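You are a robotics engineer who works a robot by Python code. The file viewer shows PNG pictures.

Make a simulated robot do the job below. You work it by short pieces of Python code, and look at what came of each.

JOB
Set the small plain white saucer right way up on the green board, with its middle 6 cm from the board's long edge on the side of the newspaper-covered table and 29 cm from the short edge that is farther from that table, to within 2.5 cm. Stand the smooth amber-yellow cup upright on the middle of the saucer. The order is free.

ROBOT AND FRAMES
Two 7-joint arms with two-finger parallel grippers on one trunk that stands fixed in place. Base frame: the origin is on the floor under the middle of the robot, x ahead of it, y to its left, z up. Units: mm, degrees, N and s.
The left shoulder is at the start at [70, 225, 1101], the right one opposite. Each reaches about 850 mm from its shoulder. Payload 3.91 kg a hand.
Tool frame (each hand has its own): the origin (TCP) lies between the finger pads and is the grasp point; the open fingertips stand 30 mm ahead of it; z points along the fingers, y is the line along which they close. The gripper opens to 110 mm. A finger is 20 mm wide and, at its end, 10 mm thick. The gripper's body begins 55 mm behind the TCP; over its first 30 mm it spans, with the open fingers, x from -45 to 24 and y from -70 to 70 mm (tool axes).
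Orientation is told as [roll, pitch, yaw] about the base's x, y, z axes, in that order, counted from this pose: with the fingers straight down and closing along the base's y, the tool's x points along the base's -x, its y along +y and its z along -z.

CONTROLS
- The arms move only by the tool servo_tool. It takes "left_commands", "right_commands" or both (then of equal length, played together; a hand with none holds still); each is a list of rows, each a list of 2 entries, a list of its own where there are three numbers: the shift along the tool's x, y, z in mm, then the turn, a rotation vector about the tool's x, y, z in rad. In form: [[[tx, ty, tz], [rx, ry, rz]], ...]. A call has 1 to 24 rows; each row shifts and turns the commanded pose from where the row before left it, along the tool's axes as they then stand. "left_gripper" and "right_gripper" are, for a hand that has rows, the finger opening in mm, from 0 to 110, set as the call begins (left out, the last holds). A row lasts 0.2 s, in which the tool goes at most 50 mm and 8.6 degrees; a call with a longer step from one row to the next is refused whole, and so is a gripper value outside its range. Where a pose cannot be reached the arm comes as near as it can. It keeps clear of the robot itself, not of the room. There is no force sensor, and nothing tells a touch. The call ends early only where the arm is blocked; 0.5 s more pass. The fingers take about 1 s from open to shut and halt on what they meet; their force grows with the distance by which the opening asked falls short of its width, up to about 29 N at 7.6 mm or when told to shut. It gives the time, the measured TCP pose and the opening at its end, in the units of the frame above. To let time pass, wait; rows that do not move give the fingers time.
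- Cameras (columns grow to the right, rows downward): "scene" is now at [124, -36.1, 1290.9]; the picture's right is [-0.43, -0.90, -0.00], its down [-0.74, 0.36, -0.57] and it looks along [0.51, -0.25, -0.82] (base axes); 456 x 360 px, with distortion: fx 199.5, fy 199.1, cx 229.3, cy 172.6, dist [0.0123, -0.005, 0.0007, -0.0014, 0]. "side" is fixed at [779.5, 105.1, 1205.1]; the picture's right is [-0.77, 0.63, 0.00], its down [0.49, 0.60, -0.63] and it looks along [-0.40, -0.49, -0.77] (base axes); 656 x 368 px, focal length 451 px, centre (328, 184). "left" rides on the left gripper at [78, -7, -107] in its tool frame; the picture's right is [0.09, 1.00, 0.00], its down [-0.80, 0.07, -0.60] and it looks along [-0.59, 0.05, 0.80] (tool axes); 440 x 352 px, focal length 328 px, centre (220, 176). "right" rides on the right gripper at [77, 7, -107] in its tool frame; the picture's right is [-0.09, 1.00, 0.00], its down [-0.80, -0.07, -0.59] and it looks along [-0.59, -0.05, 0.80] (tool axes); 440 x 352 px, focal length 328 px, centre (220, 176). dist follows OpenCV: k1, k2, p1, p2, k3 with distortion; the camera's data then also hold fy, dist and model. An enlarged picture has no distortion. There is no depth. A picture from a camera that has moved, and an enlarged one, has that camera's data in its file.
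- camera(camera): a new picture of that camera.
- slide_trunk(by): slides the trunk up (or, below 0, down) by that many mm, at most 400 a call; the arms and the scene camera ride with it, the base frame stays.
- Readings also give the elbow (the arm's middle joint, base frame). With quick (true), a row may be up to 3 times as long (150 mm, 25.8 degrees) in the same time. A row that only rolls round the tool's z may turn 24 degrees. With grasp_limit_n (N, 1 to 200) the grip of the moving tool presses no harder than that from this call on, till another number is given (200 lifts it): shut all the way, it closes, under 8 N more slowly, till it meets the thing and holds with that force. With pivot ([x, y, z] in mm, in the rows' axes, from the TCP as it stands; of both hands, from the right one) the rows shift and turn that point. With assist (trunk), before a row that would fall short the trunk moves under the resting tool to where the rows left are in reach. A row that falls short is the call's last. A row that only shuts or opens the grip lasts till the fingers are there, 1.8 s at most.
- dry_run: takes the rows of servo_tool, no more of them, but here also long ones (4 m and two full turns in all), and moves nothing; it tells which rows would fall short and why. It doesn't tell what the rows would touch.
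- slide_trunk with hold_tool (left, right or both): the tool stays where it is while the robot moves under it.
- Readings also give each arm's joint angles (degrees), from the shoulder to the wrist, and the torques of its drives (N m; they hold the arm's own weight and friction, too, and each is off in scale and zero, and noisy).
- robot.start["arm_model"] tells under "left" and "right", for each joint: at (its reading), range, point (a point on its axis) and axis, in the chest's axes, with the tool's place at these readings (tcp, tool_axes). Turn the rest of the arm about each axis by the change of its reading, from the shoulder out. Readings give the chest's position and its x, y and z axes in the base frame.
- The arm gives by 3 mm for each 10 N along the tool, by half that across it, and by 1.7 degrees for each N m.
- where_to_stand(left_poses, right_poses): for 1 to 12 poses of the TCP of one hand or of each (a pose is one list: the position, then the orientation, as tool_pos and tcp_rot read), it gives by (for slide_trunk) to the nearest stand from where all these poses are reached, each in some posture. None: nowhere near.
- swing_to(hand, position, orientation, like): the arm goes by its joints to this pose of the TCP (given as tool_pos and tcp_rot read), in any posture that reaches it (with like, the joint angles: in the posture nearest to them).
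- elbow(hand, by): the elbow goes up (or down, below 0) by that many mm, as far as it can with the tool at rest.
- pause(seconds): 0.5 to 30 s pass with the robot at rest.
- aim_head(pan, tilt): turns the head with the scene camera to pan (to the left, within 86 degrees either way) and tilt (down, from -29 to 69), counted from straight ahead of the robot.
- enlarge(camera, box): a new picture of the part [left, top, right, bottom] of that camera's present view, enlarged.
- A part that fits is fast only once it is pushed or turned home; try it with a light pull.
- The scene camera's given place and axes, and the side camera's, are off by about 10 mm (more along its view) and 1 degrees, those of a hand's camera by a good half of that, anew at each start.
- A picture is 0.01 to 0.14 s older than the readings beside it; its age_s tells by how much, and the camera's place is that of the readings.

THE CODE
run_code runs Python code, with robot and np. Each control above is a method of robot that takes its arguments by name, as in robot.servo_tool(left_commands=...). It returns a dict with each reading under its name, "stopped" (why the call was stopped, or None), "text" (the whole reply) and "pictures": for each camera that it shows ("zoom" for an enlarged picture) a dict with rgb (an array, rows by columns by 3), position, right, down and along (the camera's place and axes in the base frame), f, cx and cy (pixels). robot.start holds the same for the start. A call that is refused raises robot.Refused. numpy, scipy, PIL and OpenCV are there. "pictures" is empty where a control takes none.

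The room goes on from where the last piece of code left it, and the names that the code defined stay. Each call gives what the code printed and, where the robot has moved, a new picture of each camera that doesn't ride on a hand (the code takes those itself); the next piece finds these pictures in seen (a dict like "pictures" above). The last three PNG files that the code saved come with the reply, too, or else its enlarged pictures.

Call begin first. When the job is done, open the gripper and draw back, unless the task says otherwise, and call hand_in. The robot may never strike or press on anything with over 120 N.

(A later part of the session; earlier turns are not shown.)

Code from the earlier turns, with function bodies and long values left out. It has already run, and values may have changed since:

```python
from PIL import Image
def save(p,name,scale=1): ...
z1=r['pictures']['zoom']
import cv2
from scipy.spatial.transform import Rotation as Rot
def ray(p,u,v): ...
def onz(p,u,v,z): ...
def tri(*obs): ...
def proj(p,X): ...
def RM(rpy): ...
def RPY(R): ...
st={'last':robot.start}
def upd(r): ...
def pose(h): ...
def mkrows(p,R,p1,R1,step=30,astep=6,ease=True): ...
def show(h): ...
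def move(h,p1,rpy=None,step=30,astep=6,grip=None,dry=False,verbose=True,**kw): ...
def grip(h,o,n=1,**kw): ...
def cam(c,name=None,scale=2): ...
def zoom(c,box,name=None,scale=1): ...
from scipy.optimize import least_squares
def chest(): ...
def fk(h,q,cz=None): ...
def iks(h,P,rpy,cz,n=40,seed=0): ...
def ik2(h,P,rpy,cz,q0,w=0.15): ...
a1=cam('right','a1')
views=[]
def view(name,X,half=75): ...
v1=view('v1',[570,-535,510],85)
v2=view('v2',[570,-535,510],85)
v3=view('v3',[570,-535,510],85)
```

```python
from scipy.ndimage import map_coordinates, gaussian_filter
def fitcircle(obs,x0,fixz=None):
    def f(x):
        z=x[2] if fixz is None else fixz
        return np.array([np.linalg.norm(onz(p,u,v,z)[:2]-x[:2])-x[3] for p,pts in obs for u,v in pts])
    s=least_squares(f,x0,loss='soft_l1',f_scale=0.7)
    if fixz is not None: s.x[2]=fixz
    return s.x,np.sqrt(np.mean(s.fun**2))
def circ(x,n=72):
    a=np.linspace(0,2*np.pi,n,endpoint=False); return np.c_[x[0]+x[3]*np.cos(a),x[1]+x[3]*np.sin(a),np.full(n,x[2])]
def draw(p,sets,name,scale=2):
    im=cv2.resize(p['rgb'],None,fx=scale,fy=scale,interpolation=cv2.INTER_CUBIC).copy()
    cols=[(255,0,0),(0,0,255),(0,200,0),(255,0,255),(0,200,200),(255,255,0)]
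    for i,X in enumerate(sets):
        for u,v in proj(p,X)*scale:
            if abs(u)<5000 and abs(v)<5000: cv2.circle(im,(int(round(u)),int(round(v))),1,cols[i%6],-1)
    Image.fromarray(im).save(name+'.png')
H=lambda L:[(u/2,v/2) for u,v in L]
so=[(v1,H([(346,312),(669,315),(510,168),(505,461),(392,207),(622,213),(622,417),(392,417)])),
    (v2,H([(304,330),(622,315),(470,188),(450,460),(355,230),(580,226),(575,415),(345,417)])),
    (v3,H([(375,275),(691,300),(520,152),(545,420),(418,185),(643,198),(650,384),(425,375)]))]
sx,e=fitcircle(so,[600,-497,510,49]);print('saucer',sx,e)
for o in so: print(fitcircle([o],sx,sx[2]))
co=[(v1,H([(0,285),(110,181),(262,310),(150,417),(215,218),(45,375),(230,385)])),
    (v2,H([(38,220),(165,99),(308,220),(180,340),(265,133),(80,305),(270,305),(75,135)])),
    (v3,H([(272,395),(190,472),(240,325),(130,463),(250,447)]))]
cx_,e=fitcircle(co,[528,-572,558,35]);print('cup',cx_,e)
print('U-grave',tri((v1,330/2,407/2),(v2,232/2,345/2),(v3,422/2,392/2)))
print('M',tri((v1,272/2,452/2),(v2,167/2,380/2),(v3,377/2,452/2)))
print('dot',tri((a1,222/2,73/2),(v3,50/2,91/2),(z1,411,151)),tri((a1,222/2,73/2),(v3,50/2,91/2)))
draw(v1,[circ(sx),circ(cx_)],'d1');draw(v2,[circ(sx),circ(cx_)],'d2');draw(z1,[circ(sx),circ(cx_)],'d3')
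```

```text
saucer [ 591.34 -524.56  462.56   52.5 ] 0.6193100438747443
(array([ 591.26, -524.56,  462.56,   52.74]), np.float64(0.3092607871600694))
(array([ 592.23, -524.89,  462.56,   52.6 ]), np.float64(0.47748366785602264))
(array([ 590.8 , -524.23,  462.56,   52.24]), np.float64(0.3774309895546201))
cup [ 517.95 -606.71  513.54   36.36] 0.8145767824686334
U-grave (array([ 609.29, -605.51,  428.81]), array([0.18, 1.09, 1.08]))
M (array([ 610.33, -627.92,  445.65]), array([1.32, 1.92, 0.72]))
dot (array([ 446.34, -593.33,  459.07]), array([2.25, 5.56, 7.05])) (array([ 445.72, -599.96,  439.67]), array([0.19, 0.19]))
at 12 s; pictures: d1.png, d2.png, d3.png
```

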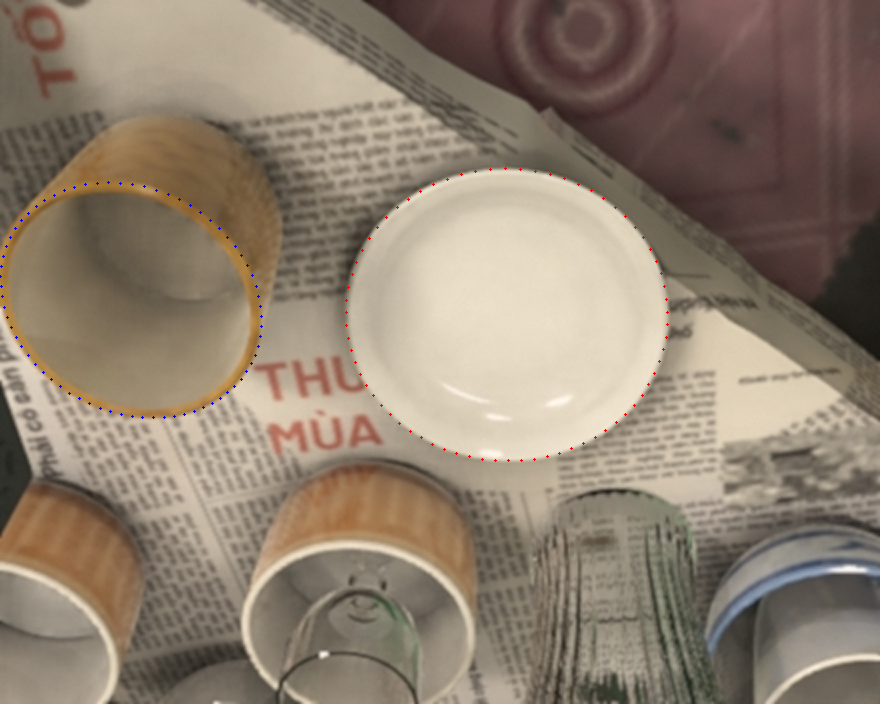

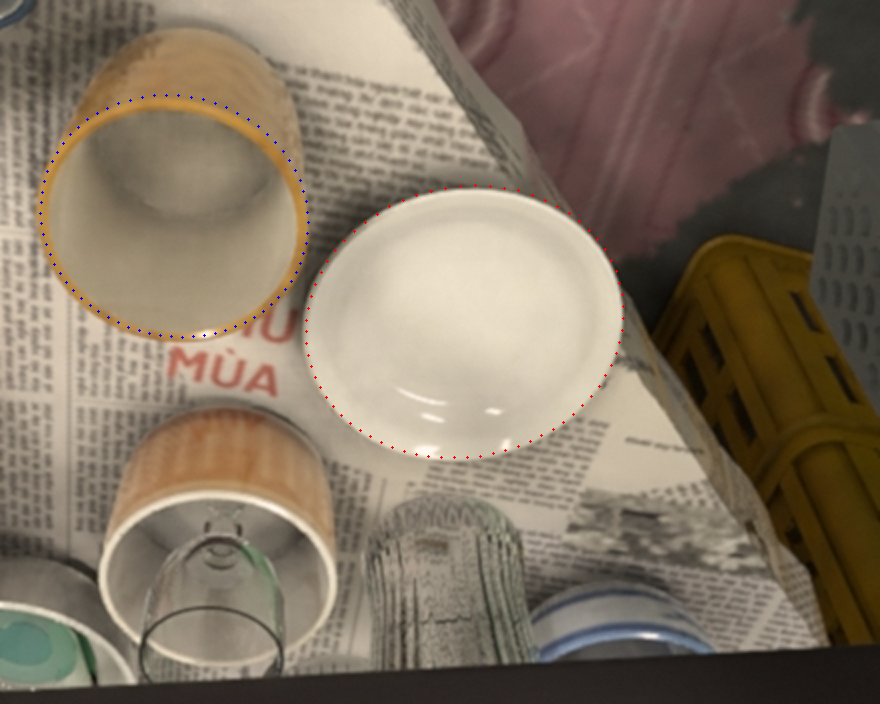

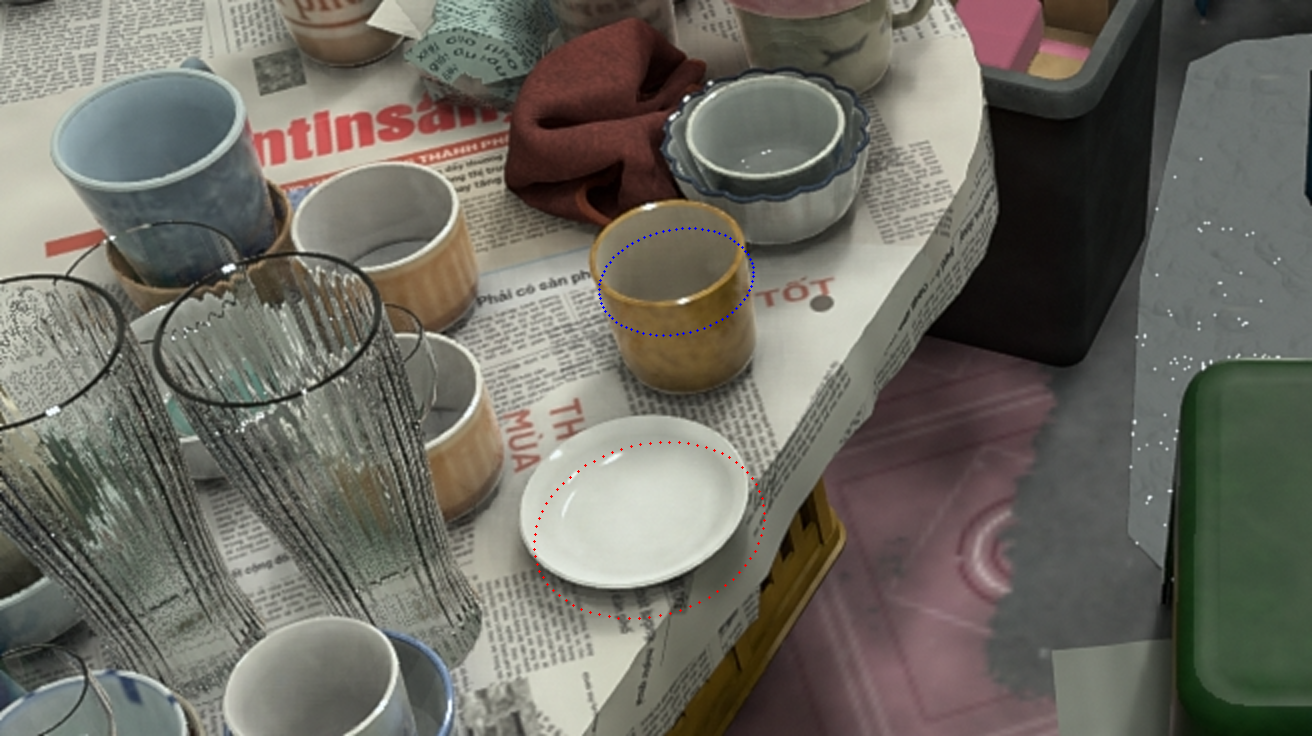

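```python
qnow=np.array(st['last']['right_joint angles'])
for cz in [1000,950,900,850,800]:
  for P,yaw in [([591,-520,480],-30),([591,-520,480],0),([678,-204,480],0),([678,-204,480],30),([678,-204,600],0),([518,-606,500],-30)]:
    o=[]
    for q0 in [qnow,np.array([40,40,0,60,-40,-60,30.]),np.array([120,20,110,50,60,40,-120.])]:
        q,e,pts=ik2('right',np.array(P),[0,0,yaw],cz,q0); o.append(f"{q.round(0)} e{e:.0f} ez{pts[3][2]:.0f}")
    print(cz,P,yaw,' | '.join(o))
```

```text
1000 [591, -520, 480] -30 [-66. 141.  -2.  78. -10.  22. 168.] e147 ez1075 | [ 53.  24.  17.   7.   0. -63.   0.] e18 ez852 | [  67.   26.  147.   14.   47.   33. -126.] e39 ez878
1000 [591, -520, 480] 0 [-66. 141.  -2.  78. -10.  22. 138.] e147 ez1075 | [ 53.  24.  17.   7.   0. -63. -30.] e18 ez852 | [  67.   26.  147.   14.   47.   33. -156.] e39 ez878
1000 [678, -204, 480] 0 [-66. 147.  24.  91. -23.  13. 149.] e213 ez1086 | [ 58.  -2.  -1.   7.   0. -62.   2.] e26 ez854 | [  68.   -2.  147.   11.   39.   42. -135.] e40 ez871
1000 [678, -204, 480] 30 [-66. 147.  24.  91. -23.  13. 119.] e213 ez1086 | [ 58.  -2.  -1.   7.   0. -62. -28.] e26 ez854 | [  68.   -2.  147.   11.   39.   42. -165.] e40 ez871
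1000 [678, -204, 600] 0 [-66. 147.  34.  85. -35.  18. 146.] e141 ez1088 | [ 56.   2.  -2.  28. -29. -83.  28.] e0 ez848 | [  81.   -2.  147.   16.   53.   49. -127.] e9 ez934
1000 [518, -606, 500] -30 [-66. 130.  -3.  74. -13.  25. 154.] e112 ez1058 | [ 51.  33.  24.   8.   0. -66. -11.] e2 ez857 | [  67.   35.  147.   15.   52.   31. -133.] e26 ez889
950 [591, -520, 480] -30 [-66. 143.  -2.  75. -10.  28. 169.] e110 ez1028 | [ 53.  24.  17.  15.  -0. -72.   0.] e0 ez801 | [  73.   27.  147.   16.   51.   38. -126.] e22 ez853
950 [591, -520, 480] 0 [-66. 143.  -2.  75. -10.  28. 139.] e110 ez1028 | [ 53.  24.  17.  15.  -0. -72. -30.] e0 ez801 | [  73.   27.  147.   16.   51.   38. -156.] e22 ez853
950 [678, -204, 480] 0 [-66. 147.  27.  89. -28.  15. 148.] e180 ez1036 | [ 61.  -2.  -1.   7.   0. -68.   2.] e6 ez822 | [  73.   -2.  147.   13.   45.   45. -131.] e24 ez846
950 [678, -204, 480] 30 [-66. 147.  27.  89. -28.  15. 118.] e180 ez1036 | [ 61.  -2.  -1.   7.   0. -68. -28.] e6 ez822 | [  73.   -2.  147.   13.   45.   45. -161.] e24 ez846
950 [678, -204, 600] 0 [-66. 147.  39.  83. -43.  21. 143.] e119 ez1039 | [ 59.   3.   1.  30. -46. -89.  43.] e0 ez813 | [  87.   -2.  147.   19.   59.   51. -123.] e2 ez914
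950 [518, -606, 500] -30 [-66. 133.  -4.  70. -13.  31. 156.] e76 ez1013 | [ 40.  32.  28.  32. -20. -80.   8.] e0 ez767 | [  73.   37.  147.   18.   55.   37. -134.] e11 ez866
900 [591, -520, 480] -30 [-66. 146.  -3.  70. -10.  34. 171.] e75 ez981 | [ 47.  26.  18.  31. -26. -83.  24.] e0 ez731 | [  79.   27.  147.   18.   55.   42. -126.] e9 ez831
900 [591, -520, 480] 0 [-66. 146.  -3.  70. -10.  34. 141.] e75 ez981 | [ 47.  26.  18.  31. -26. -83.  -6.] e0 ez731 | [  79.   27.  147.   18.   55.   42. -156.] e9 ez831
900 [678, -204, 480] 0 [-66. 147.  32.  87. -33.  18. 147.] e152 ez987 | [ 55.   1.  -3.  26. -17. -81.  18.] e0 ez744 | [  79.   -2.  147.   15.   51.   48. -128.] e12 ez823
900 [678, -204, 480] 30 [-66. 147.  32.  87. -33.  18. 117.] e152 ez987 | [ 55.   1.  -3.  26. -17. -81. -12.] e0 ez744 | [  79.   -2.  147.   15.   51.   48. -158.] e12 ez823
900 [678, -204, 600] 0 [-66. 147.  46.  80. -51.  22. 140.] e102 ez991 | [ 61.   1.   9.  35. -52. -99.  47.] e0 ez770 | [  94.   -4.  147.   26.   62.   51. -123.] e0 ez904
900 [518, -606, 500] -30 [-66. 136.  -5.  65. -13.  38. 158.] e44 ez967 | [ 41.  35.  30.  36. -43. -86.  29.] e0 ez728 | [  83.   36.  145.   24.   57.   41. -137.] e0 ez851
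850 [591, -520, 480] -30 [-66. 147.  -3.  65. -12.  41. 170.] e44 ez932 | [ 50.  28.  21.  34. -44. -89.  40.] e0 ez693 | [  87.   27.  147.   25.   55.   46. -129.] e0 ez819
850 [591, -520, 480] 0 [-66. 147.  -3.  65. -12.  41. 140.] e44 ez932 | [ 50.  28.  21.  34. -44. -89.  10.] e0 ez693 | [  86.   27.  146.   23.   58.   46. -156.] e0 ez813
850 [678, -204, 480] 0 [-66. 147.  37.  84. -40.  20. 144.] e127 ez939 | [ 58.   3.  -1.  29. -41. -87.  39.] e0 ez707 | [  84.   -2.  147.   18.   57.   50. -125.] e4 ez802
850 [678, -204, 480] 30 [-66. 147.  37.  84. -40.  20. 114.] e127 ez939 | [ 58.   3.  -1.  29. -41. -87.   9.] e0 ez707 | [  84.   -2.  147.   17.   57.   50. -155.] e4 ez802
850 [678, -204, 600] 0 [-66. 147.  53.  77. -60.  23. 136.] e91 ez943 | [  57.   -1.   -7.   51.   17. -108.  -11.] e0 ez699 | [  99.   -4.  147.   25.   69.   54. -118.] e0 ez878
850 [518, -606, 500] -30 [-66. 139.  -8.  60. -11.  47. 160.] e15 ez921 | [ 42.  31.  37.  45. -43. -98.  25.] e0 ez673 | [  90.   33.  132.   30.   66.   35. -131.] e0 ez835
800 [591, -520, 480] -30 [-66. 147.   1.  59. -19.  48. 164.] e18 ez882 | [  50.   25.   28.   44.  -42. -100.   35.] e0 ez639 | [  94.   24.  138.   30.   63.   44. -124.] e0 ez803
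800 [591, -520, 480] 0 [-66. 147.   1.  59. -19.  48. 134.] e18 ez882 | [  50.   25.   28.   44.  -42. -100.    5.] e0 ez639 | [  93.   25.  137.   27.   66.   43. -150.] e0 ez796
800 [678, -204, 480] 0 [-66. 147.  43.  81. -47.  21. 141.] e108 ez890 | [ 61.   2.   5.  32. -51. -95.  47.] e0 ez669 | [  91.   -3.  147.   22.   61.   51. -123.] e0 ez787
800 [678, -204, 480] 30 [-66. 147.  43.  81. -47.  21. 111.] e108 ez890 | [ 61.   2.   5.  32. -51. -95.  17.] e0 ez669 | [  91.   -3.  147.   22.   61.   52. -152.] e0 ez786
800 [678, -204, 600] 0 [-66. 147.  60.  73. -69.  22. 131.] e85 ez895 | [  60.   -1.   -6.   53.   13. -114.   -8.] e0 ez667 | [ 104.   -3.  147.   25.   75.   56. -113.] e4 ez853
800 [518, -606, 500] -30 [-66. 134.   9.  52. -40.  49. 137.] e0 ez867 | [  40.   29.   29.   58.    1. -106.  -11.] e0 ez612 | [  99.   30.  128.   38.   67.   37. -133.] e0 ez824
at 12 s; pictures: none, as the robot has not moved
```

```python
move('right',[460,-320,760],[0,0,-10])
q,e,pts=ik2('right',np.array([470,-300,760]),[0,0,-10],1101,np.array([20,25,10,80,0,-95,0.]));print(q,e,pts[3])
r=upd(robot.swing_to(hand='right',position=[470,-300,760],orientation=[0,0,-10],like=q.tolist()));show('right')
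print(st['last']['chest position'])
```

```text
right t 13.6 pos [459.0, -319.7, 761.5] rot [-0.1, 0.1, -10.1] open 109.9 elbow [260.7, -434.2, 1198.7] J [-57.7, 133.5, 28.4, 104.1, -49.6, 12.7, 150.4] stop None
[   9.91    1.83   10.53  105.76    0.07 -115.     -0.74] 5.7522820558929615 [ 141.18 -237.98  807.4 ]
Traceback (most recent call last):
  File "code14", line 4, in <module>
    r=upd(robot.swing_to(hand='right',position=[470,-300,760],orientation=[0,0,-10],like=q.tolist()));show('right')
          ~~~~~~~~~~~~~~^^^^^^^^^^^^^^^^^^^^^^^^^^^^^^^^^^^^^^^^^^^^^^^^^^^^^^^^^^^^^^^^^^^^^^^^^^^^
Refused: it found no way there; nothing moved
at 14 s; pictures: scene, side
```

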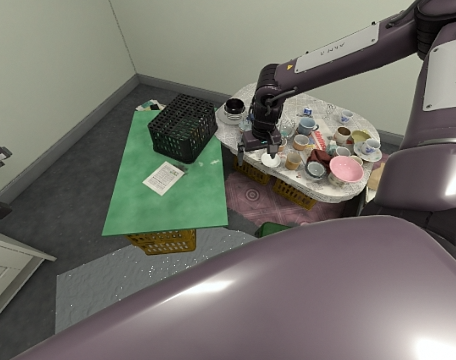

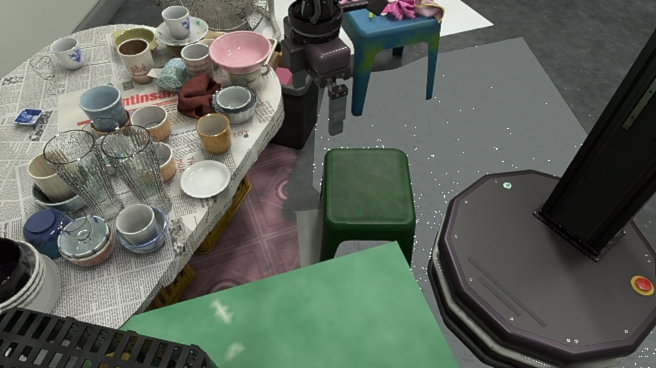

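```python
r=upd(robot.elbow(hand='right',by=-300));show('right');print(r['text'][:300])
```

```text
right t 14.3 pos [459.5, -318.9, 760.4] rot [-0.1, 0.1, -10.4] open 109.9 elbow [254.6, -451.0, 1175.4] J [-63.9, 128.6, 38.1, 102.7, -56.7, 9.1, 146.8] stop None
time: 14.3
left_tool_pos: [571.4, 343.4, 927.9]
left_tcp_rot: [0.8, -55.0, 22.2]
left_opening: 110.0
left_joint angles: [9.0, 25.2, -1.4, 120.2, 6.1, -79.3, 25.5]
left_joint torques: [10.41, 5.57, 3.91, 7.3, 0.53, 0.8, 0.05]
left_elbow: [130.9, 353.0, 836.3]
right_tool_pos: [459.5, -318.9, 760.4]
ri
at 14 s; pictures: scene, side
```

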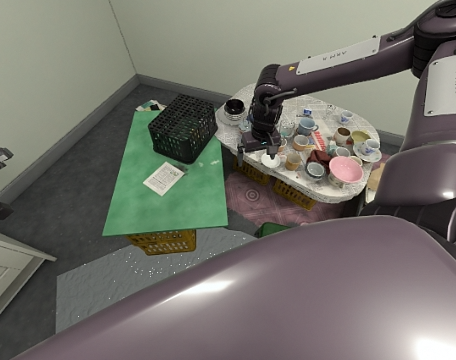

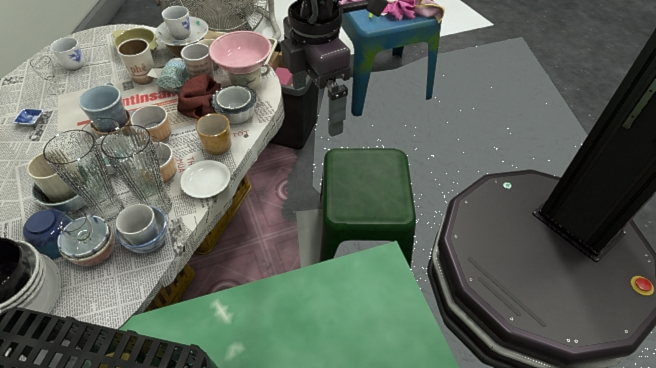

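```python
def swingcheck(h,qa,qb):
    Ps=np.array([fk(h,qa+(qb-qa)*t)[0] for t in np.linspace(0,1,21)])
    a,b=Ps[0],Ps[-1];d=b-a
    t=np.clip((Ps-a)@d/(d@d+1e-9),0,1);dev=np.linalg.norm(Ps-a-t[:,None]*d,axis=1).max()
    return dev,min(a[2],b[2])-Ps[:,2].min(),Ps.min(0),Ps.max(0)
qa=np.array(st['last']['right_joint angles'])
for P,rpy in [([500,-300,760],[0,-20,-10]),([450,-320,760],[0,-20,0]),([560,-300,760],[0,-15,0]),([420,-330,720],[0,-10,0]),([600,-320,850],[0,-45,0])]:
    for q0 in [[20,25,10,80,0,-95,0.],[0,50,10,100,-50,-60,60.],[-15,80,10,110,-70,-30,100.]]:
        q,e,pts=ik2('right',np.array(P),rpy,1101,np.array(q0),w=0.03)
        print(P,rpy,q.round(0),round(e),[np.round(x) for x in swingcheck('right',qa,q)])
```

```text
[500, -300, 760] [0, -20, -10] [  4.   7.  -0. 111.  33. -97. -21.] 0 [np.float64(265.0), np.float64(4.0), array([ 459., -563.,  755.]), array([ 548., -300.,  854.])]
[500, -300, 760] [0, -20, -10] [ 73.  65. -86. 107. -67. -25. 137.] 0 [np.float64(214.0), np.float64(26.0), array([ 394., -521.,  733.]), array([ 500., -300.,  810.])]
[500, -300, 760] [0, -20, -10] [ 72.  65. -84. 107. -68. -26. 137.] 0 [np.float64(214.0), np.float64(25.0), array([ 394., -521.,  734.]), array([ 500., -300.,  810.])]
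[450, -320, 760] [0, -20, 0] [ -3.   4.   6. 119.  41. -99. -45.] 0 [np.float64(261.0), np.float64(0.0), array([ 442., -558.,  759.]), array([ 550., -318.,  869.])]
[450, -320, 760] [0, -20, 0] [ 49.  76. -63. 116. -66. -25. 122.] 0 [np.float64(184.0), np.float64(4.0), array([ 397., -495.,  756.]), array([ 461., -318.,  809.])]
[450, -320, 760] [0, -20, 0] [ 55.  76. -69. 117. -64. -25. 122.] 0 [np.float64(189.0), np.float64(4.0), array([ 395., -499.,  755.]), array([ 461., -318.,  811.])]
[560, -300, 760] [0, -15, 0] [ 18.   5.   3.  95.  28. -99. -31.] 0 [np.float64(338.0), np.float64(14.0), array([ 459., -634.,  745.]), array([ 566., -300.,  889.])]
[560, -300, 760] [0, -15, 0] [ 80.  55. -92.  89. -67. -13. 122.] 0 [np.float64(232.0), np.float64(49.0), array([ 401., -542.,  710.]), array([ 560., -300.,  810.])]
[560, -300, 760] [0, -15, 0] [ 85.  54. -99.  89. -65. -11. 123.] 0 [np.float64(230.0), np.float64(53.0), array([ 398., -539.,  707.]), array([ 560., -300.,  809.])]
[420, -330, 720] [0, -10, 0] [  -6.    5.    8.  115.   35. -103.  -41.] 0 [np.float64(271.0), np.float64(2.0), array([ 414., -577.,  722.]), array([ 545., -318.,  854.])]
[420, -330, 720] [0, -10, 0] [ 58.  74. -77. 112. -68. -20. 122.] 0 [np.float64(196.0), np.float64(4.0), array([ 369., -511.,  719.]), array([ 459., -318.,  804.])]
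[420, -330, 720] [0, -10, 0] [ 63.  74. -82. 112. -66. -19. 123.] 0 [np.float64(199.0), np.float64(5.0), array([ 367., -513.,  719.]), array([ 459., -318.,  805.])]
[600, -320, 850] [0, -45, 0] [ 18.   4.  23. 104. -57. -74.  36.] 0 [np.float64(232.0), np.float64(0.0), array([ 459., -544.,  759.]), array([ 600., -318.,  854.])]
[600, -320, 850] [0, -45, 0] [ 34.  61. -32. 105. -53. -38.  98.] 0 [np.float64(189.0), np.float64(0.0), array([ 459., -503.,  759.]), array([ 600., -318.,  853.])]
[600, -320, 850] [0, -45, 0] [ 41.  65. -42. 105. -51. -35. 101.] 0 [np.float64(192.0), np.float64(0.0), array([ 459., -506.,  759.]), array([ 600., -318.,  853.])]
at 14 s; pictures: none, as the robot has not moved
```

```python
qf,e,pts=ik2('right',np.array([500,-300,760]),[0,-20,-10],1101,np.array([10,15,5,105,0,-95,10.]),w=0.03);print(qf,e)
qm=(qa+qf)/2; qm[1]-=8
pm,Rm,_=fk('right',qm);print(qm,pm,RPY(Rm),swingcheck('right',qa,qm),swingcheck('right',qm,qf))
```

```text
[  4.21   7.3   -0.24 111.09  33.13 -96.58 -21.36] 0.00025006157651182666
[-29.84  59.95  18.93 106.9  -11.78 -43.74  62.72] [ 504.8  -552.53  812.18] [-24.36 -54.72  -4.36] (np.float64(48.61767398341046), np.float64(0.0), array([ 459.34, -552.53,  759.4 ]), array([ 533.55, -317.88,  825.98])) (np.float64(43.32357730130638), np.float64(13.057048236908031), array([ 480.43, -555.41,  750.44]), array([ 504.8 , -300.  ,  812.18]))
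at 14 s; pictures: none, as the robot has not moved
```

```python
r=upd(robot.swing_to(hand='right',position=pm.tolist(),orientation=RPY(Rm).tolist(),like=qm.tolist()));show('right')
r=upd(robot.swing_to(hand='right',position=[500,-300,760],orientation=[0,-20,-10],like=qf.tolist()));show('right')
print(r['chest position'])
b1=cam('right','b1')
```

```text
right t 17.3 pos [504.4, -550.9, 812.8] rot [-24.7, -54.5, -4.1] open 109.9 elbow [20.0, -491.7, 972.3] J [-31.1, 61.8, 19.0, 107.2, -11.8, -43.9, 64.7] stop None
Traceback (most recent call last):
  File "code18", line 3, in <module>
    r=upd(robot.swing_to(hand='right',position=[500,-300,760],orientation=[0,-20,-10],like=qf.tolist()));show('right')
          ~~~~~~~~~~~~~~^^^^^^^^^^^^^^^^^^^^^^^^^^^^^^^^^^^^^^^^^^^^^^^^^^^^^^^^^^^^^^^^^^^^^^^^^^^^^^^
Refused: it found no way there; nothing moved
at 17 s; pictures: scene, side
```

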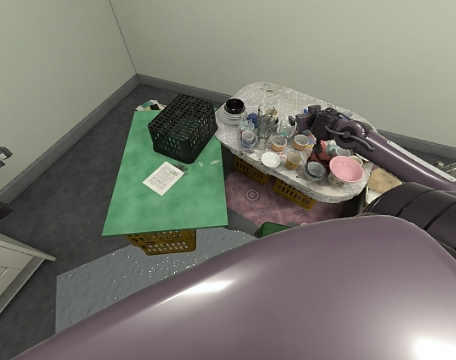

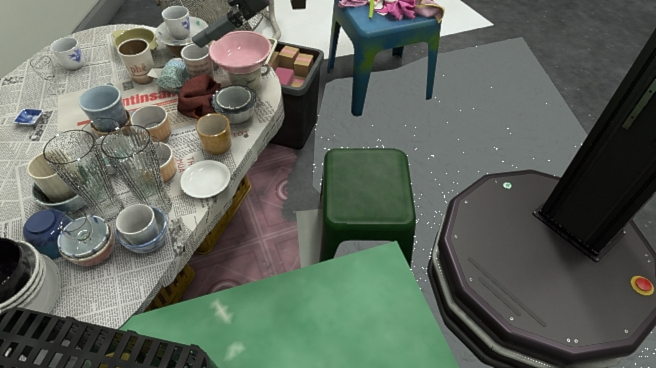

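```python
move('right',[540,-420,740],[0,-20,-10],dry=True)
move('right',[540,-420,740],[0,-10,-10],dry=True)
```

```text
every row is in reach
every row is in reach
at 17 s; pictures: scene, side
```

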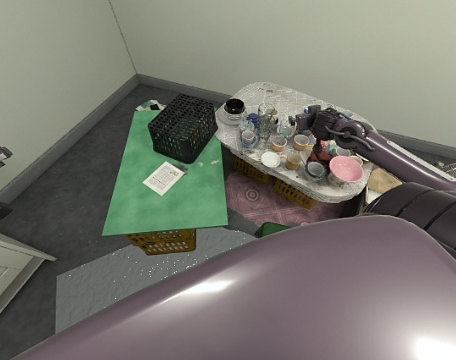

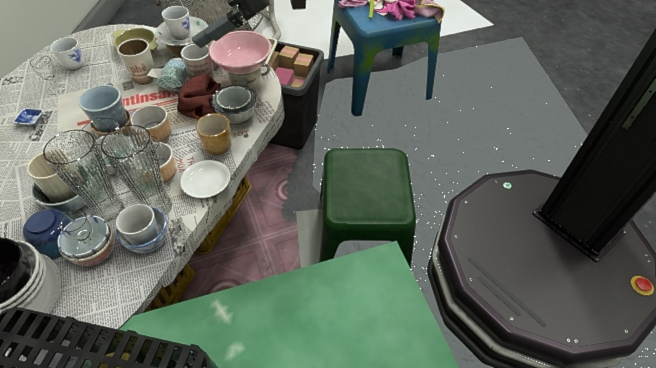

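```python
move('right',[540,-420,740],[0,-10,-10])
v4=view('v4',[570,-550,470],85)
move('right',[400,-400,660],[0,-20,-35],dry=True)
move('right',[530,-480,700],[0,0,-10],dry=True)
move('right',[560,-380,700],[0,0,-70],dry=True)
```

```text
right t 19.9 pos [538.4, -423.2, 740.4] rot [0.0, -10.3, -10.0] open 109.9 elbow [208.3, -462.1, 979.8] J [42.9, 54.0, -35.2, 73.1, -83.5, -30.8, 101.8] stop None
every row is in reach
every row is in reach
every row is in reach
at 20 s; pictures: scene, side, v4.png
```

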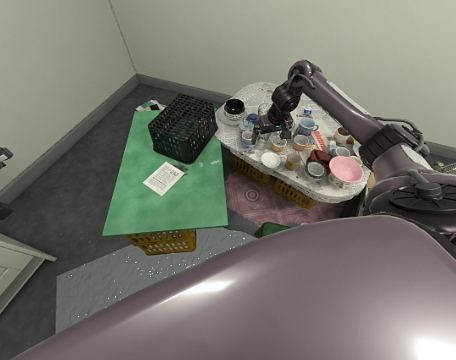

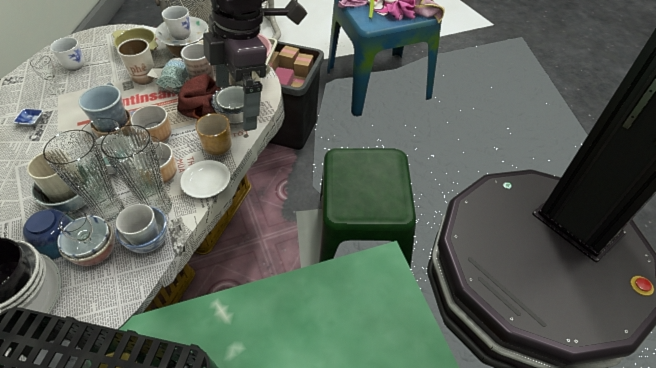

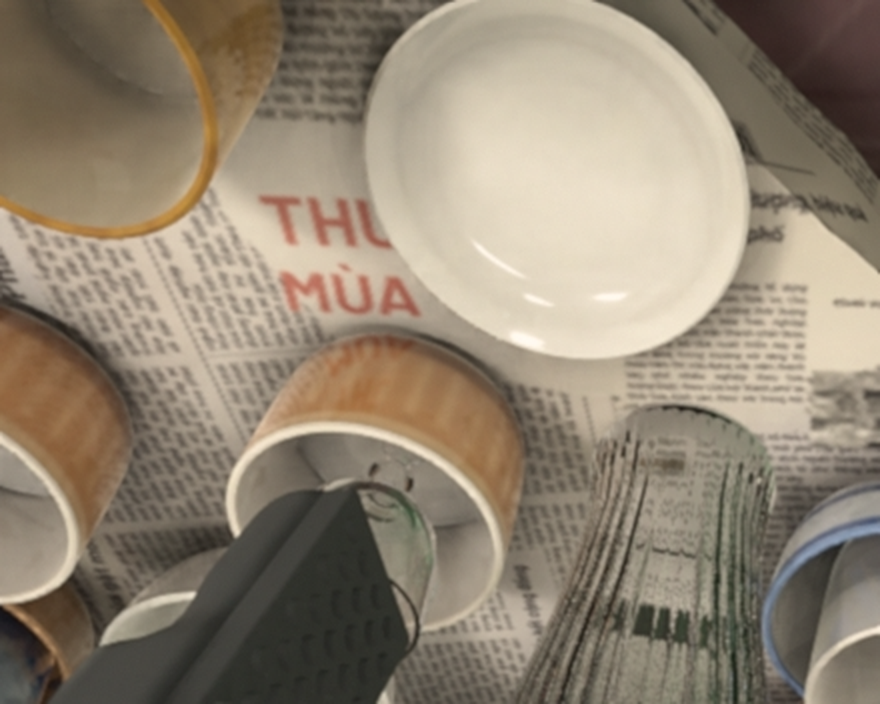

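```python
move('right',[560,-380,700],[0,0,-70])
v5=view('v5',[570,-550,470],85)
move('right',[400,-400,660],[0,-20,-35])
v6=view('v6',[570,-550,470],85)
move('right',[510,-540,650],[0,0,0],dry=True)
move('right',[510,-540,650],[0,0,0])
v7=view('v7',[570,-550,470],110)
```

```text
right t 22.8 pos [562.2, -378.2, 698.6] rot [0.1, 0.3, -70.1] open 109.9 elbow [278.8, -416.5, 998.6] J [61.8, 42.8, -62.7, 52.6, -82.7, -20.2, 163.6] stop None
right t 25.0 pos [399.5, -399.8, 660.5] rot [-0.1, -19.9, -35.0] open 109.9 elbow [120.7, -516.0, 1042.9] J [35.7, 78.4, -68.7, 109.1, -49.4, -35.8, 143.1] stop None
every row is in reach
right t 27.3 pos [511.4, -540.5, 650.9] rot [0.3, 0.1, 0.2] open 109.9 elbow [261.5, -437.3, 1006.3] J [62.2, 48.6, -75.3, 31.4, -71.1, -3.4, 69.5] stop None
at 27 s; pictures: scene, side, v5.png, v6.png, v7.png
```

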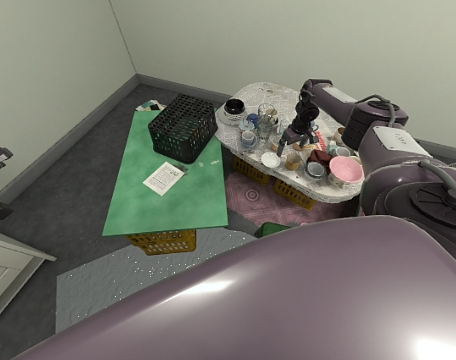

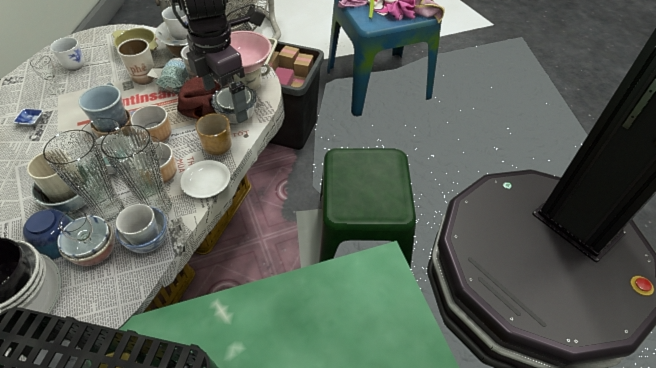

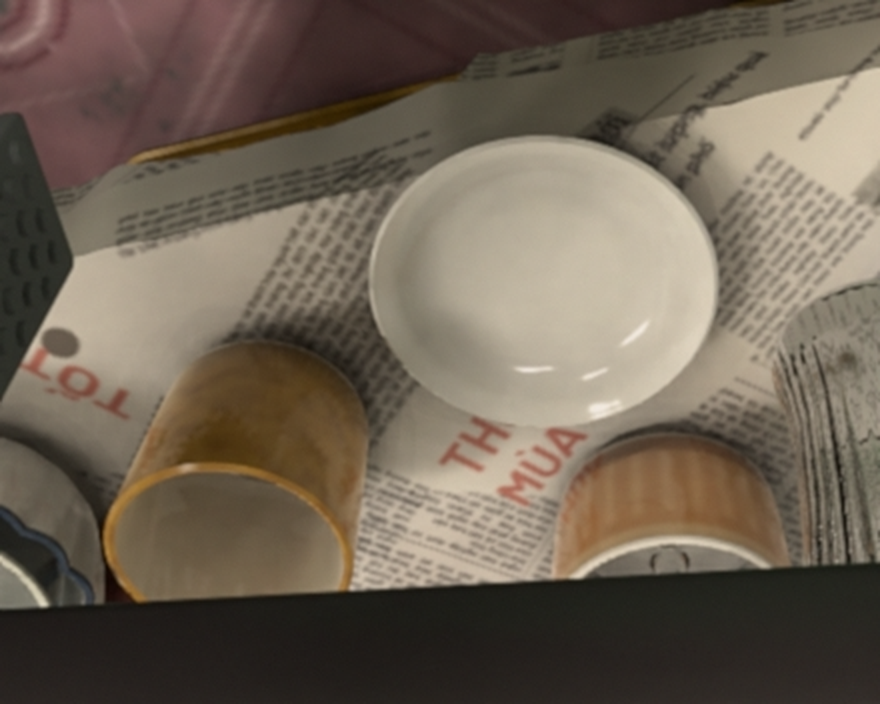

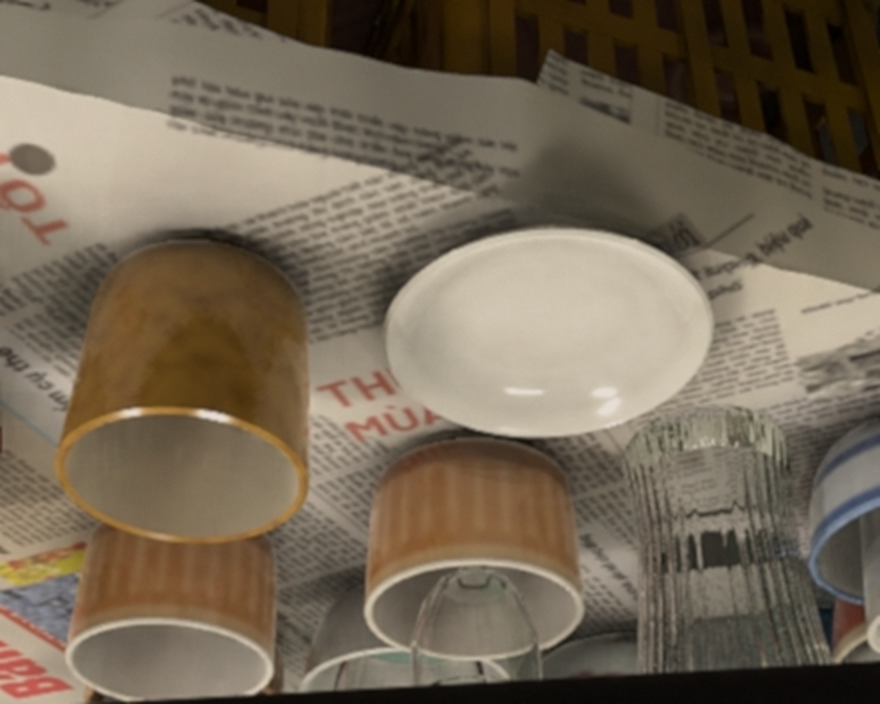

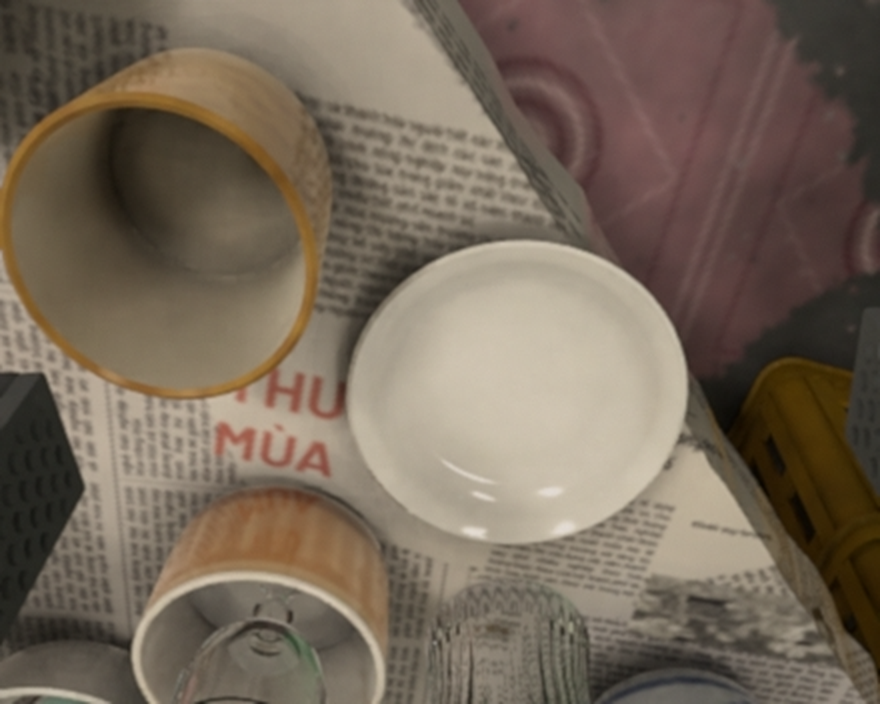

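```python
def ortho(p,z,x0,x1,y0,y1,res=0.5):
    xs=np.arange(x1,x0,-res);ys=np.arange(y1,y0,-res)
    X,Y=np.meshgrid(xs,ys,indexing='ij');P=np.c_[X.ravel(),Y.ravel(),np.full(X.size,z)]
    uv=proj(p,P).reshape(X.shape+(2,)).astype(np.float32)-0.5
    return cv2.remap(p['rgb'],uv[...,0],uv[...,1],cv2.INTER_CUBIC)
def campar(p,d):
    # d: shift(3) and rotation(3, deg) in the camera's own axes
    C=np.c_[p['right'],p['down'],p['along']]
    C2=C@Rot.from_rotvec(np.radians(d[3:6])).as_matrix()
    q=dict(p);q['position']=p['position']+C@d[:3];q['right'],q['down'],q['along']=C2.T
    return q
BOX=(400,760,-720,-380);Z0=445;RES=0.5
sift=cv2.SIFT_create(contrastThreshold=0.015)
ims=[v['z'] for v in views]+[v['full'] for v in views]+[a1]
feat=[]
for p in ims:
    o=ortho(p,Z0,*BOX,RES);g=cv2.GaussianBlur(cv2.cvtColor(o,cv2.COLOR_RGB2GRAY),(0,0),1.0)
    m=cv2.erode((o.sum(2)>0).astype(np.uint8),np.ones((15,15)))
    k,dsc=sift.detectAndCompute(g,m)
    xy=np.array([[BOX[1]-a.pt[1]*RES,BOX[3]-a.pt[0]*RES,Z0] for a in k])
    feat.append((xy,dsc,proj(p,xy)))
pairs=[]
nv=len(views)
for i in range(len(ims)):
  for j in range(i+1,len(ims)):
    if i%nv==j%nv and j<2*nv: continue
    if j==2*nv and i%nv==0: continue
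    D=np.linalg.norm(feat[i][0][:,None]-feat[j][0][None],axis=2)
    F=np.linalg.norm(feat[i][1][:,None]-feat[j][1][None],axis=2);F[D>15]=1e4
    b=F.argmin(1);srt=np.sort(F,1);ok=(srt[:,0]<0.75*srt[:,1])&(srt[:,0]<260)
    ia=np.where(ok)[0];ib=b[ok]
    if len(ia)<10: continue
    M,inl=cv2.estimateAffine2D(feat[i][0][ia,:2].astype(np.float32),feat[j][0][ib,:2].astype(np.float32),ransacReprojThreshold=0.8)
    inl=inl.ravel()>0
    if inl.sum()>=10: pairs.append((i,j,feat[i][2][ia[inl]],feat[j][2][ib[inl]]))
print([(i,j,len(a)) for i,j,a,b in pairs])
def onzv(p,uv,z):
    uv=np.asarray(uv,float)
    d=p['along']+((uv[:,0]-p['cx'])/p['f'])[:,None]*p['right']+((uv[:,1]-p['cy'])/p['f'])[:,None]*p['down']
    return p['position']+d*((z-p['position'][2])/d[:,2])[:,None]
vid=lambda i: 0 if i==2*nv else i%nv
def res(x):
    e=x[7:].reshape(nv,6)
    c=[campar(p,x[:6]+e[vid(i)]) for i,p in enumerate(ims)]
    out=[((onzv(c[i],a,x[6])-onzv(c[j],b,x[6]))[:,:2]).ravel()/1.0 for i,j,a,b in pairs]
    return np.concatenate(out+[x[:3]/5,x[3:6]/0.6,(e[:,:3]/0.3).ravel(),(e[:,3:]/0.1).ravel()])
s=least_squares(res,np.r_[np.zeros(6),445,np.zeros(6*nv)],loss='soft_l1')
print(s.x[:7],np.sqrt(np.mean(s.fun**2)));print(s.x[7:].reshape(nv,6))
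print('sd',np.sqrt(np.diag(np.linalg.inv(s.jac.T@s.jac)))[:7])
cal=s.x[:6].copy();ZT=s.x[6];verr=s.x[7:].reshape(nv,6)
```

```text
Python died in this piece (out of memory, or a crash in a library). The names are as they were before it; the robot is as its last call left it.
at 27 s; pictures: none, as the robot has not moved
```

```python
from scipy.spatial.distance import cdist
def ortho(p,z,x0,x1,y0,y1,res=0.5):
    xs=np.arange(x1,x0,-res);ys=np.arange(y1,y0,-res)
    X,Y=np.meshgrid(xs,ys,indexing='ij');P=np.c_[X.ravel(),Y.ravel(),np.full(X.size,z)]
    uv=proj(p,P).reshape(X.shape+(2,)).astype(np.float32)-0.5
    return cv2.remap(p['rgb'],uv[...,0],uv[...,1],cv2.INTER_CUBIC)
def campar(p,d):
    C=np.c_[p['right'],p['down'],p['along']]
    C2=C@Rot.from_rotvec(np.radians(d[3:6])).as_matrix()
    q=dict(p);q['position']=p['position']+C@d[:3];q['right'],q['down'],q['along']=C2.T
    return q
def onzv(p,uv,z):
    uv=np.asarray(uv,float)
    d=p['along']+((uv[:,0]-p['cx'])/p['f'])[:,None]*p['right']+((uv[:,1]-p['cy'])/p['f'])[:,None]*p['down']
    return p['position']+d*((z-p['position'][2])/d[:,2])[:,None]
BOX=(400,760,-720,-380);Z0=445;RES=0.5
def getfeat(p):
    sift=cv2.SIFT_create(nfeatures=1500,contrastThreshold=0.015)
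    o=ortho(p,Z0,*BOX,RES);g=cv2.GaussianBlur(cv2.cvtColor(o,cv2.COLOR_RGB2GRAY),(0,0),1.0)
    m=cv2.erode((o.sum(2)>0).astype(np.uint8),np.ones((15,15),np.uint8))
    k,dsc=sift.detectAndCompute(g,m)
    xy=np.array([[BOX[1]-a.pt[1]*RES,BOX[3]-a.pt[0]*RES,Z0] for a in k])
    return (xy,dsc,proj(p,xy))
ims=[v['z'] for v in views]+[v['full'] for v in views]+[a1]
feat=[getfeat(p) for p in ims]
pairs=[]
nv=len(views)
vid=lambda i: 0 if i==2*nv else i%nv
for i in range(len(ims)):
  for j in range(i+1,len(ims)):
    if vid(i)==vid(j): continue
    D=cdist(feat[i][0],feat[j][0])
    F=cdist(feat[i][1],feat[j][1]);F[D>15]=1e4
    b=F.argmin(1);srt=np.sort(F,1);ok=(srt[:,0]<0.75*srt[:,1])&(srt[:,0]<260)
    ia=np.where(ok)[0];ib=b[ok]
    if len(ia)<10: continue
    M,inl=cv2.estimateAffine2D(feat[i][0][ia,:2].astype(np.float32),feat[j][0][ib,:2].astype(np.float32),ransacReprojThreshold=0.8)
    inl=inl.ravel()>0
    if inl.sum()>=10: pairs.append((i,j,feat[i][2][ia[inl]],feat[j][2][ib[inl]]))
print([(i,j,len(a)) for i,j,a,b in pairs])
```

```text
[(0, 1, 392), (0, 2, 476), (0, 3, 426), (0, 4, 313), (0, 5, 290), (0, 6, 443), (0, 8, 81), (0, 9, 72), (0, 10, 131), (0, 11, 111), (0, 12, 18), (0, 13, 225), (1, 2, 313), (1, 3, 241), (1, 4, 244), (1, 5, 229), (1, 6, 522), (1, 7, 89), (1, 9, 78), (1, 10, 107), (1, 11, 104), (1, 12, 15), (1, 13, 272), (1, 14, 80), (2, 3, 447), (2, 4, 356), (2, 5, 305), (2, 6, 327), (2, 7, 102), (2, 8, 66), (2, 10, 118), (2, 11, 92), (2, 12, 13), (2, 13, 145), (2, 14, 103), (3, 4, 281), (3, 5, 148), (3, 6, 271), (3, 7, 36), (3, 8, 24), (3, 9, 35), (3, 11, 41), (3, 13, 100), (3, 14, 48), (4, 5, 173), (4, 6, 265), (4, 7, 52), (4, 8, 57), (4, 9, 50), (4, 10, 60), (4, 12, 15), (4, 13, 113), (4, 14, 50), (5, 6, 251), (5, 7, 84), (5, 8, 71), (5, 9, 70), (5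, 10, 71), (5, 11, 89), (5, 13, 213), (5, 14, 103), (6, 7, 89), (6, 8, 89), (6, 9, 72), (6, 10, 86), (6, 11, 99), (6, 12, 11), (6, 14, 114), (7, 8, 167), (7, 9, 158), (7, 10, 166), (7, 11, 106), (7, 12, 66), (7, 13, 135), (8, 9, 109), (8, 10, 108), (8, 11, 60), (8, 12, 50), (8, 13, 159), (8, 14, 174), (9, 10, 140), (9, 11, 135), (9, 12, 74), (9, 13, 93), (9, 14, 160), (10, 11, 135), (10, 12, 30), (10, 13, 167), (10, 14, 187), (11, 12, 41), (11, 13, 134), (11, 14, 114), (12, 13, 20), (12, 14, 52), (13, 14, 155)]
at 27 s; pictures: none, as the robot has not moved
```

```python
def res(x):
    e=x[7:].reshape(nv,6)
    c=[campar(p,x[:6]+e[vid(i)]) for i,p in enumerate(ims)]
    out=[((onzv(c[i],a[::2],x[6])-onzv(c[j],b[::2],x[6]))[:,:2]).ravel()/1.0 for i,j,a,b in pairs]
    return np.concatenate(out+[x[:3]/5,x[3:6]/0.6,(e[:,:3]/0.3).ravel(),(e[:,3:]/0.1).ravel()])
s=least_squares(res,np.r_[np.zeros(6),445,np.zeros(6*nv)],loss='soft_l1',max_nfev=30)
print(s.x[:7],np.sqrt(np.mean(s.fun**2)));print(s.x[7:].reshape(nv,6))
print('sd',np.sqrt(np.diag(np.linalg.inv(s.jac.T@s.jac)))[:7])
cal=s.x[:6].copy();ZT=s.x[6];verr=s.x[7:].reshape(nv,6)
```

```text
[  2.04   1.42   8.97  -0.3   -0.37  -0.53 447.54] 0.20248259299619661
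[[ 0.15  0.08  0.78 -0.03 -0.08 -0.04]
 [-0.2  -0.04 -0.12 -0.02 -0.08 -0.01]
 [-0.38  1.48  0.84 -0.01  0.05 -0.05]
 [ 0.02  0.12 -0.27 -0.03 -0.01 -0.06]
 [-0.12 -0.25 -0.23 -0.07 -0.06  0.02]
 [ 0.15 -0.11  0.16  0.08  0.1   0.07]
 [ 0.34 -0.15 -0.26  0.11  0.08  0.06]]
sd [0.84 0.92 1.62 0.06 0.12 0.13 1.34]
at 27 s; pictures: none, as the robot has not moved
```

```python
C=lambda p,i=None: campar(p,cal+(0 if i is None else verr[i]))
V=[C(v['z'],i) for i,v in enumerate(views)]
def edges(p,x,w=4,sign=0,n=90,chan=None,thr=3):
    g=gaussian_filter(p['rgb'].astype(float) if chan is None else chan(p['rgb'].astype(float)),(0.7,0.7,0) if chan is None else 0.7)
    if chan is None: g=g.mean(2)
    uv=proj(p,circ(x,n));uv2=proj(p,circ(np.r_[x[:3],x[3]+1],n))
    tg=np.roll(uv,-1,0)-np.roll(uv,1,0);nr=np.c_[tg[:,1],-tg[:,0]];nr/=np.linalg.norm(nr,axis=1)[:,None];nr*=np.sign(((uv2-uv)*nr).sum(1))[:,None]
    ts=np.arange(-w,w+.01,0.2);out=[]
    for a,b in zip(uv,nr):
        P=a+ts[:,None]*b
        if P.min()<2 or P[:,0].max()>g.shape[1]-2 or P[:,1].max()>g.shape[0]-2: continue
        pr=map_coordinates(g,[P[:,1]-.5,P[:,0]-.5],order=3,prefilter=False);d=np.gradient(pr,0.2)
        d=np.abs(d) if sign==0 else d*sign
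        k=d.argmax()
        if 0<k<len(ts)-1 and d[k]>thr: out.append(P[k])
    return out
so2=[(V[i],so[i][1]) for i in range(3)]+[(V[4],H([(370,275),(718,285),(545,135),(550,427)])),(V[5],H([(386,335),(713,320),(550,227),(555,436)])),(V[6],H([(347,400),(688,385),(520,240),(510,543)]))]
sx,e=fitcircle(so2,sx);print(sx,e)
for it in range(2):
    ob=[(p,edges(p,sx,3,-1)) for p in V]; sx,e=fitcircle(ob,sx);print('saucer',sx,e,[len(o[1]) for o in ob])
for o in ob: print(fitcircle([o],sx,sx[2]))
co2=[(V[i],co[i][1]) for i in range(3)]+[(V[5],H([(55,470),(308,485),(175,407),(190,543)])),(V[6],H([(0,230),(140,93),(320,265),(190,399)]))]
cx_,e=fitcircle(co2,cx_);print('cup',cx_,e)
draw(V[5],[circ(sx),circ(cx_),circ([cx_[0],cx_[1],ZT,cx_[3]-5]),circ([cx_[0],cx_[1],ZT+15,cx_[3]])],'d1');draw(V[6],[circ(sx),circ(cx_)],'d2')
p,R=views[6]['pose']
tips=np.array([[x,y,z] for x in np.linspace(-10,10,5) for y in (-55,55) for z in (30,)]+[[x,y,z] for x in (-10,10) for y in (-55,55) for z in np.arange(-20,30,5)])@R.T+p
draw(C(views[6]['full']),[tips],'d3')
print(proj(views[6]['full'],tips[:10])*2)
```

```text
[ 595.21 -528.33  465.49   51.57] 0.4325479460699618
saucer [ 595.16 -528.29  465.93   51.53] 0.3289139479165257 [90, 90, 89, 77, 89, 89, 90]
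saucer [ 595.16 -528.29  465.93   51.53] 0.3418159097122973 [90, 90, 89, 77, 89, 89, 90]
(array([ 595.13, -528.21,  465.93,   51.43]), np.float64(0.18342040964207867))
(array([ 595.03, -528.37,  465.93,   51.49]), np.float64(0.2980386435919999))
(array([ 595.22, -528.26,  465.93,   51.52]), np.float64(0.2634746019103462))
(array([ 595.24, -528.15,  465.93,   51.43]), np.float64(0.20261512546080646))
(array([ 595.23, -528.37,  465.93,   51.61]), np.float64(0.3470974399683763))
(array([ 595.33, -528.42,  465.93,   51.82]), np.float64(0.5001655980269198))
(array([ 595.06, -528.38,  465.93,   51.49]), np.float64(0.20205860615769697))
cup [ 522.8  -607.82  517.77   35.87] 0.5615060432726658
[[220.44 327.19]
 [666.83 294.96]
 [214.62 310.44]
 [669.32 276.95]
 [208.58 293.05]
 [671.91 258.24]
 [202.31 275.01]
 [674.6  238.79]
 [195.79 256.26]
 [677.4  218.54]]
at 27 s; pictures: d1.png, d2.png, d3.png
```

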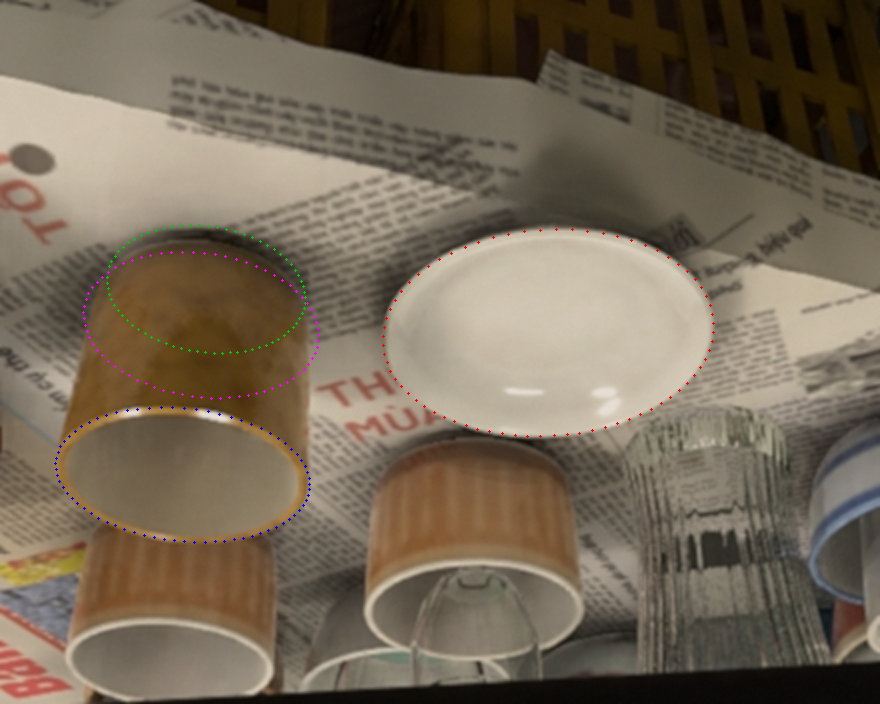

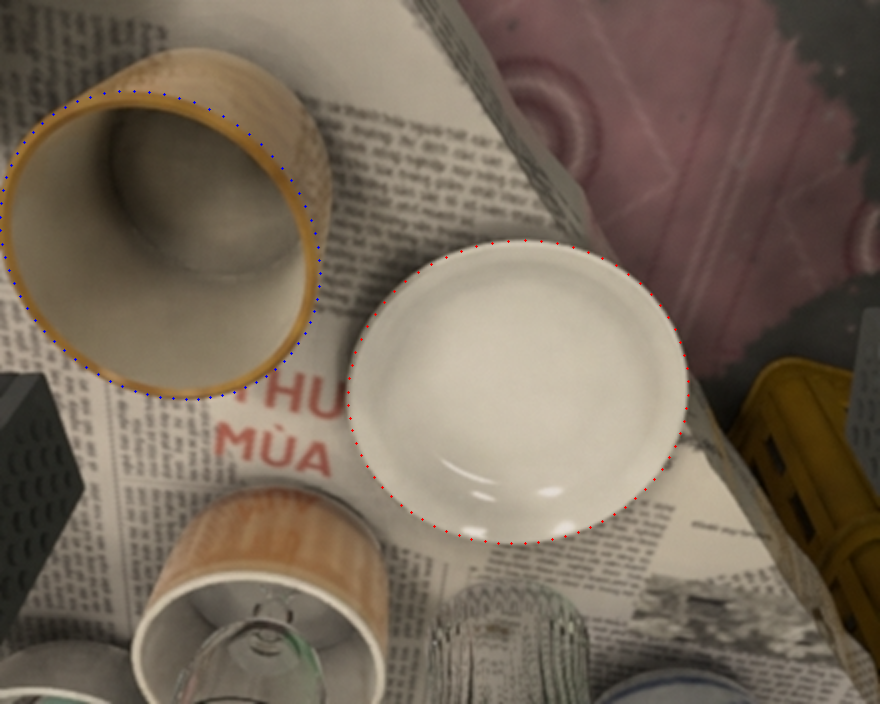

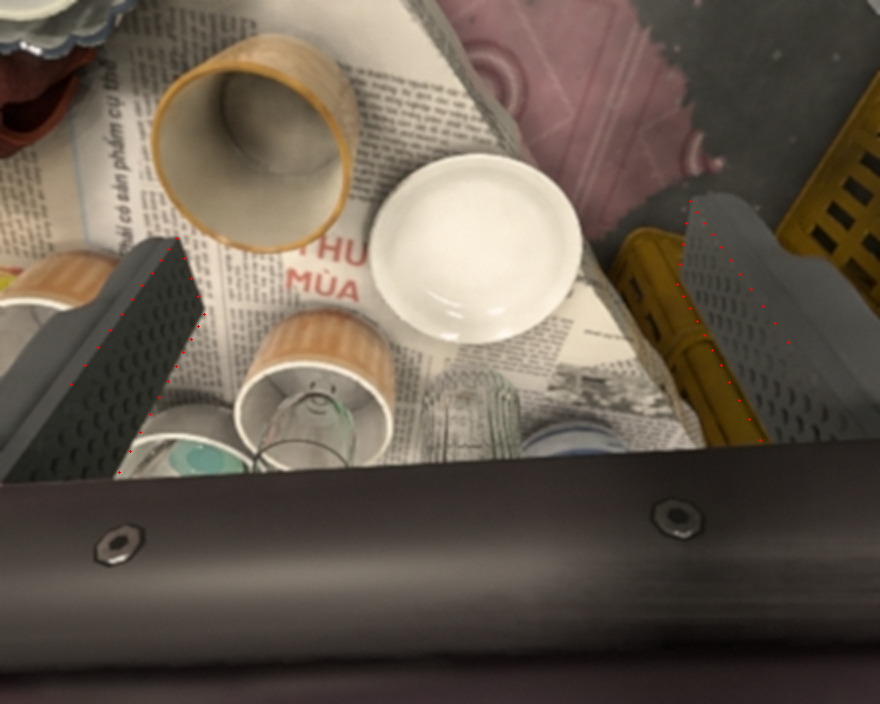

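```python
move('right',[570,-500,720],[0,-10,0],dry=True)
move('right',[570,-500,720],[0,-10,0])
n1=C(cam('right','n1'))
o=ortho(V[6],ZT,400,800,-760,-360,0.5);Image.fromarray(o).save('o1.png')
zs=zoom('side',[30,90,270,270],'zs',2)
```

```text
every row is in reach
right t 28.9 pos [569.6, -498.1, 719.0] rot [-0.5, -10.1, 0.1] open 109.9 elbow [243.8, -460.9, 1028.9] J [64.3, 54.9, -68.9, 50.8, -70.1, -9.8, 80.3] stop None
at 29 s; pictures: scene, side, n1.png, o1.png, zs.png
```

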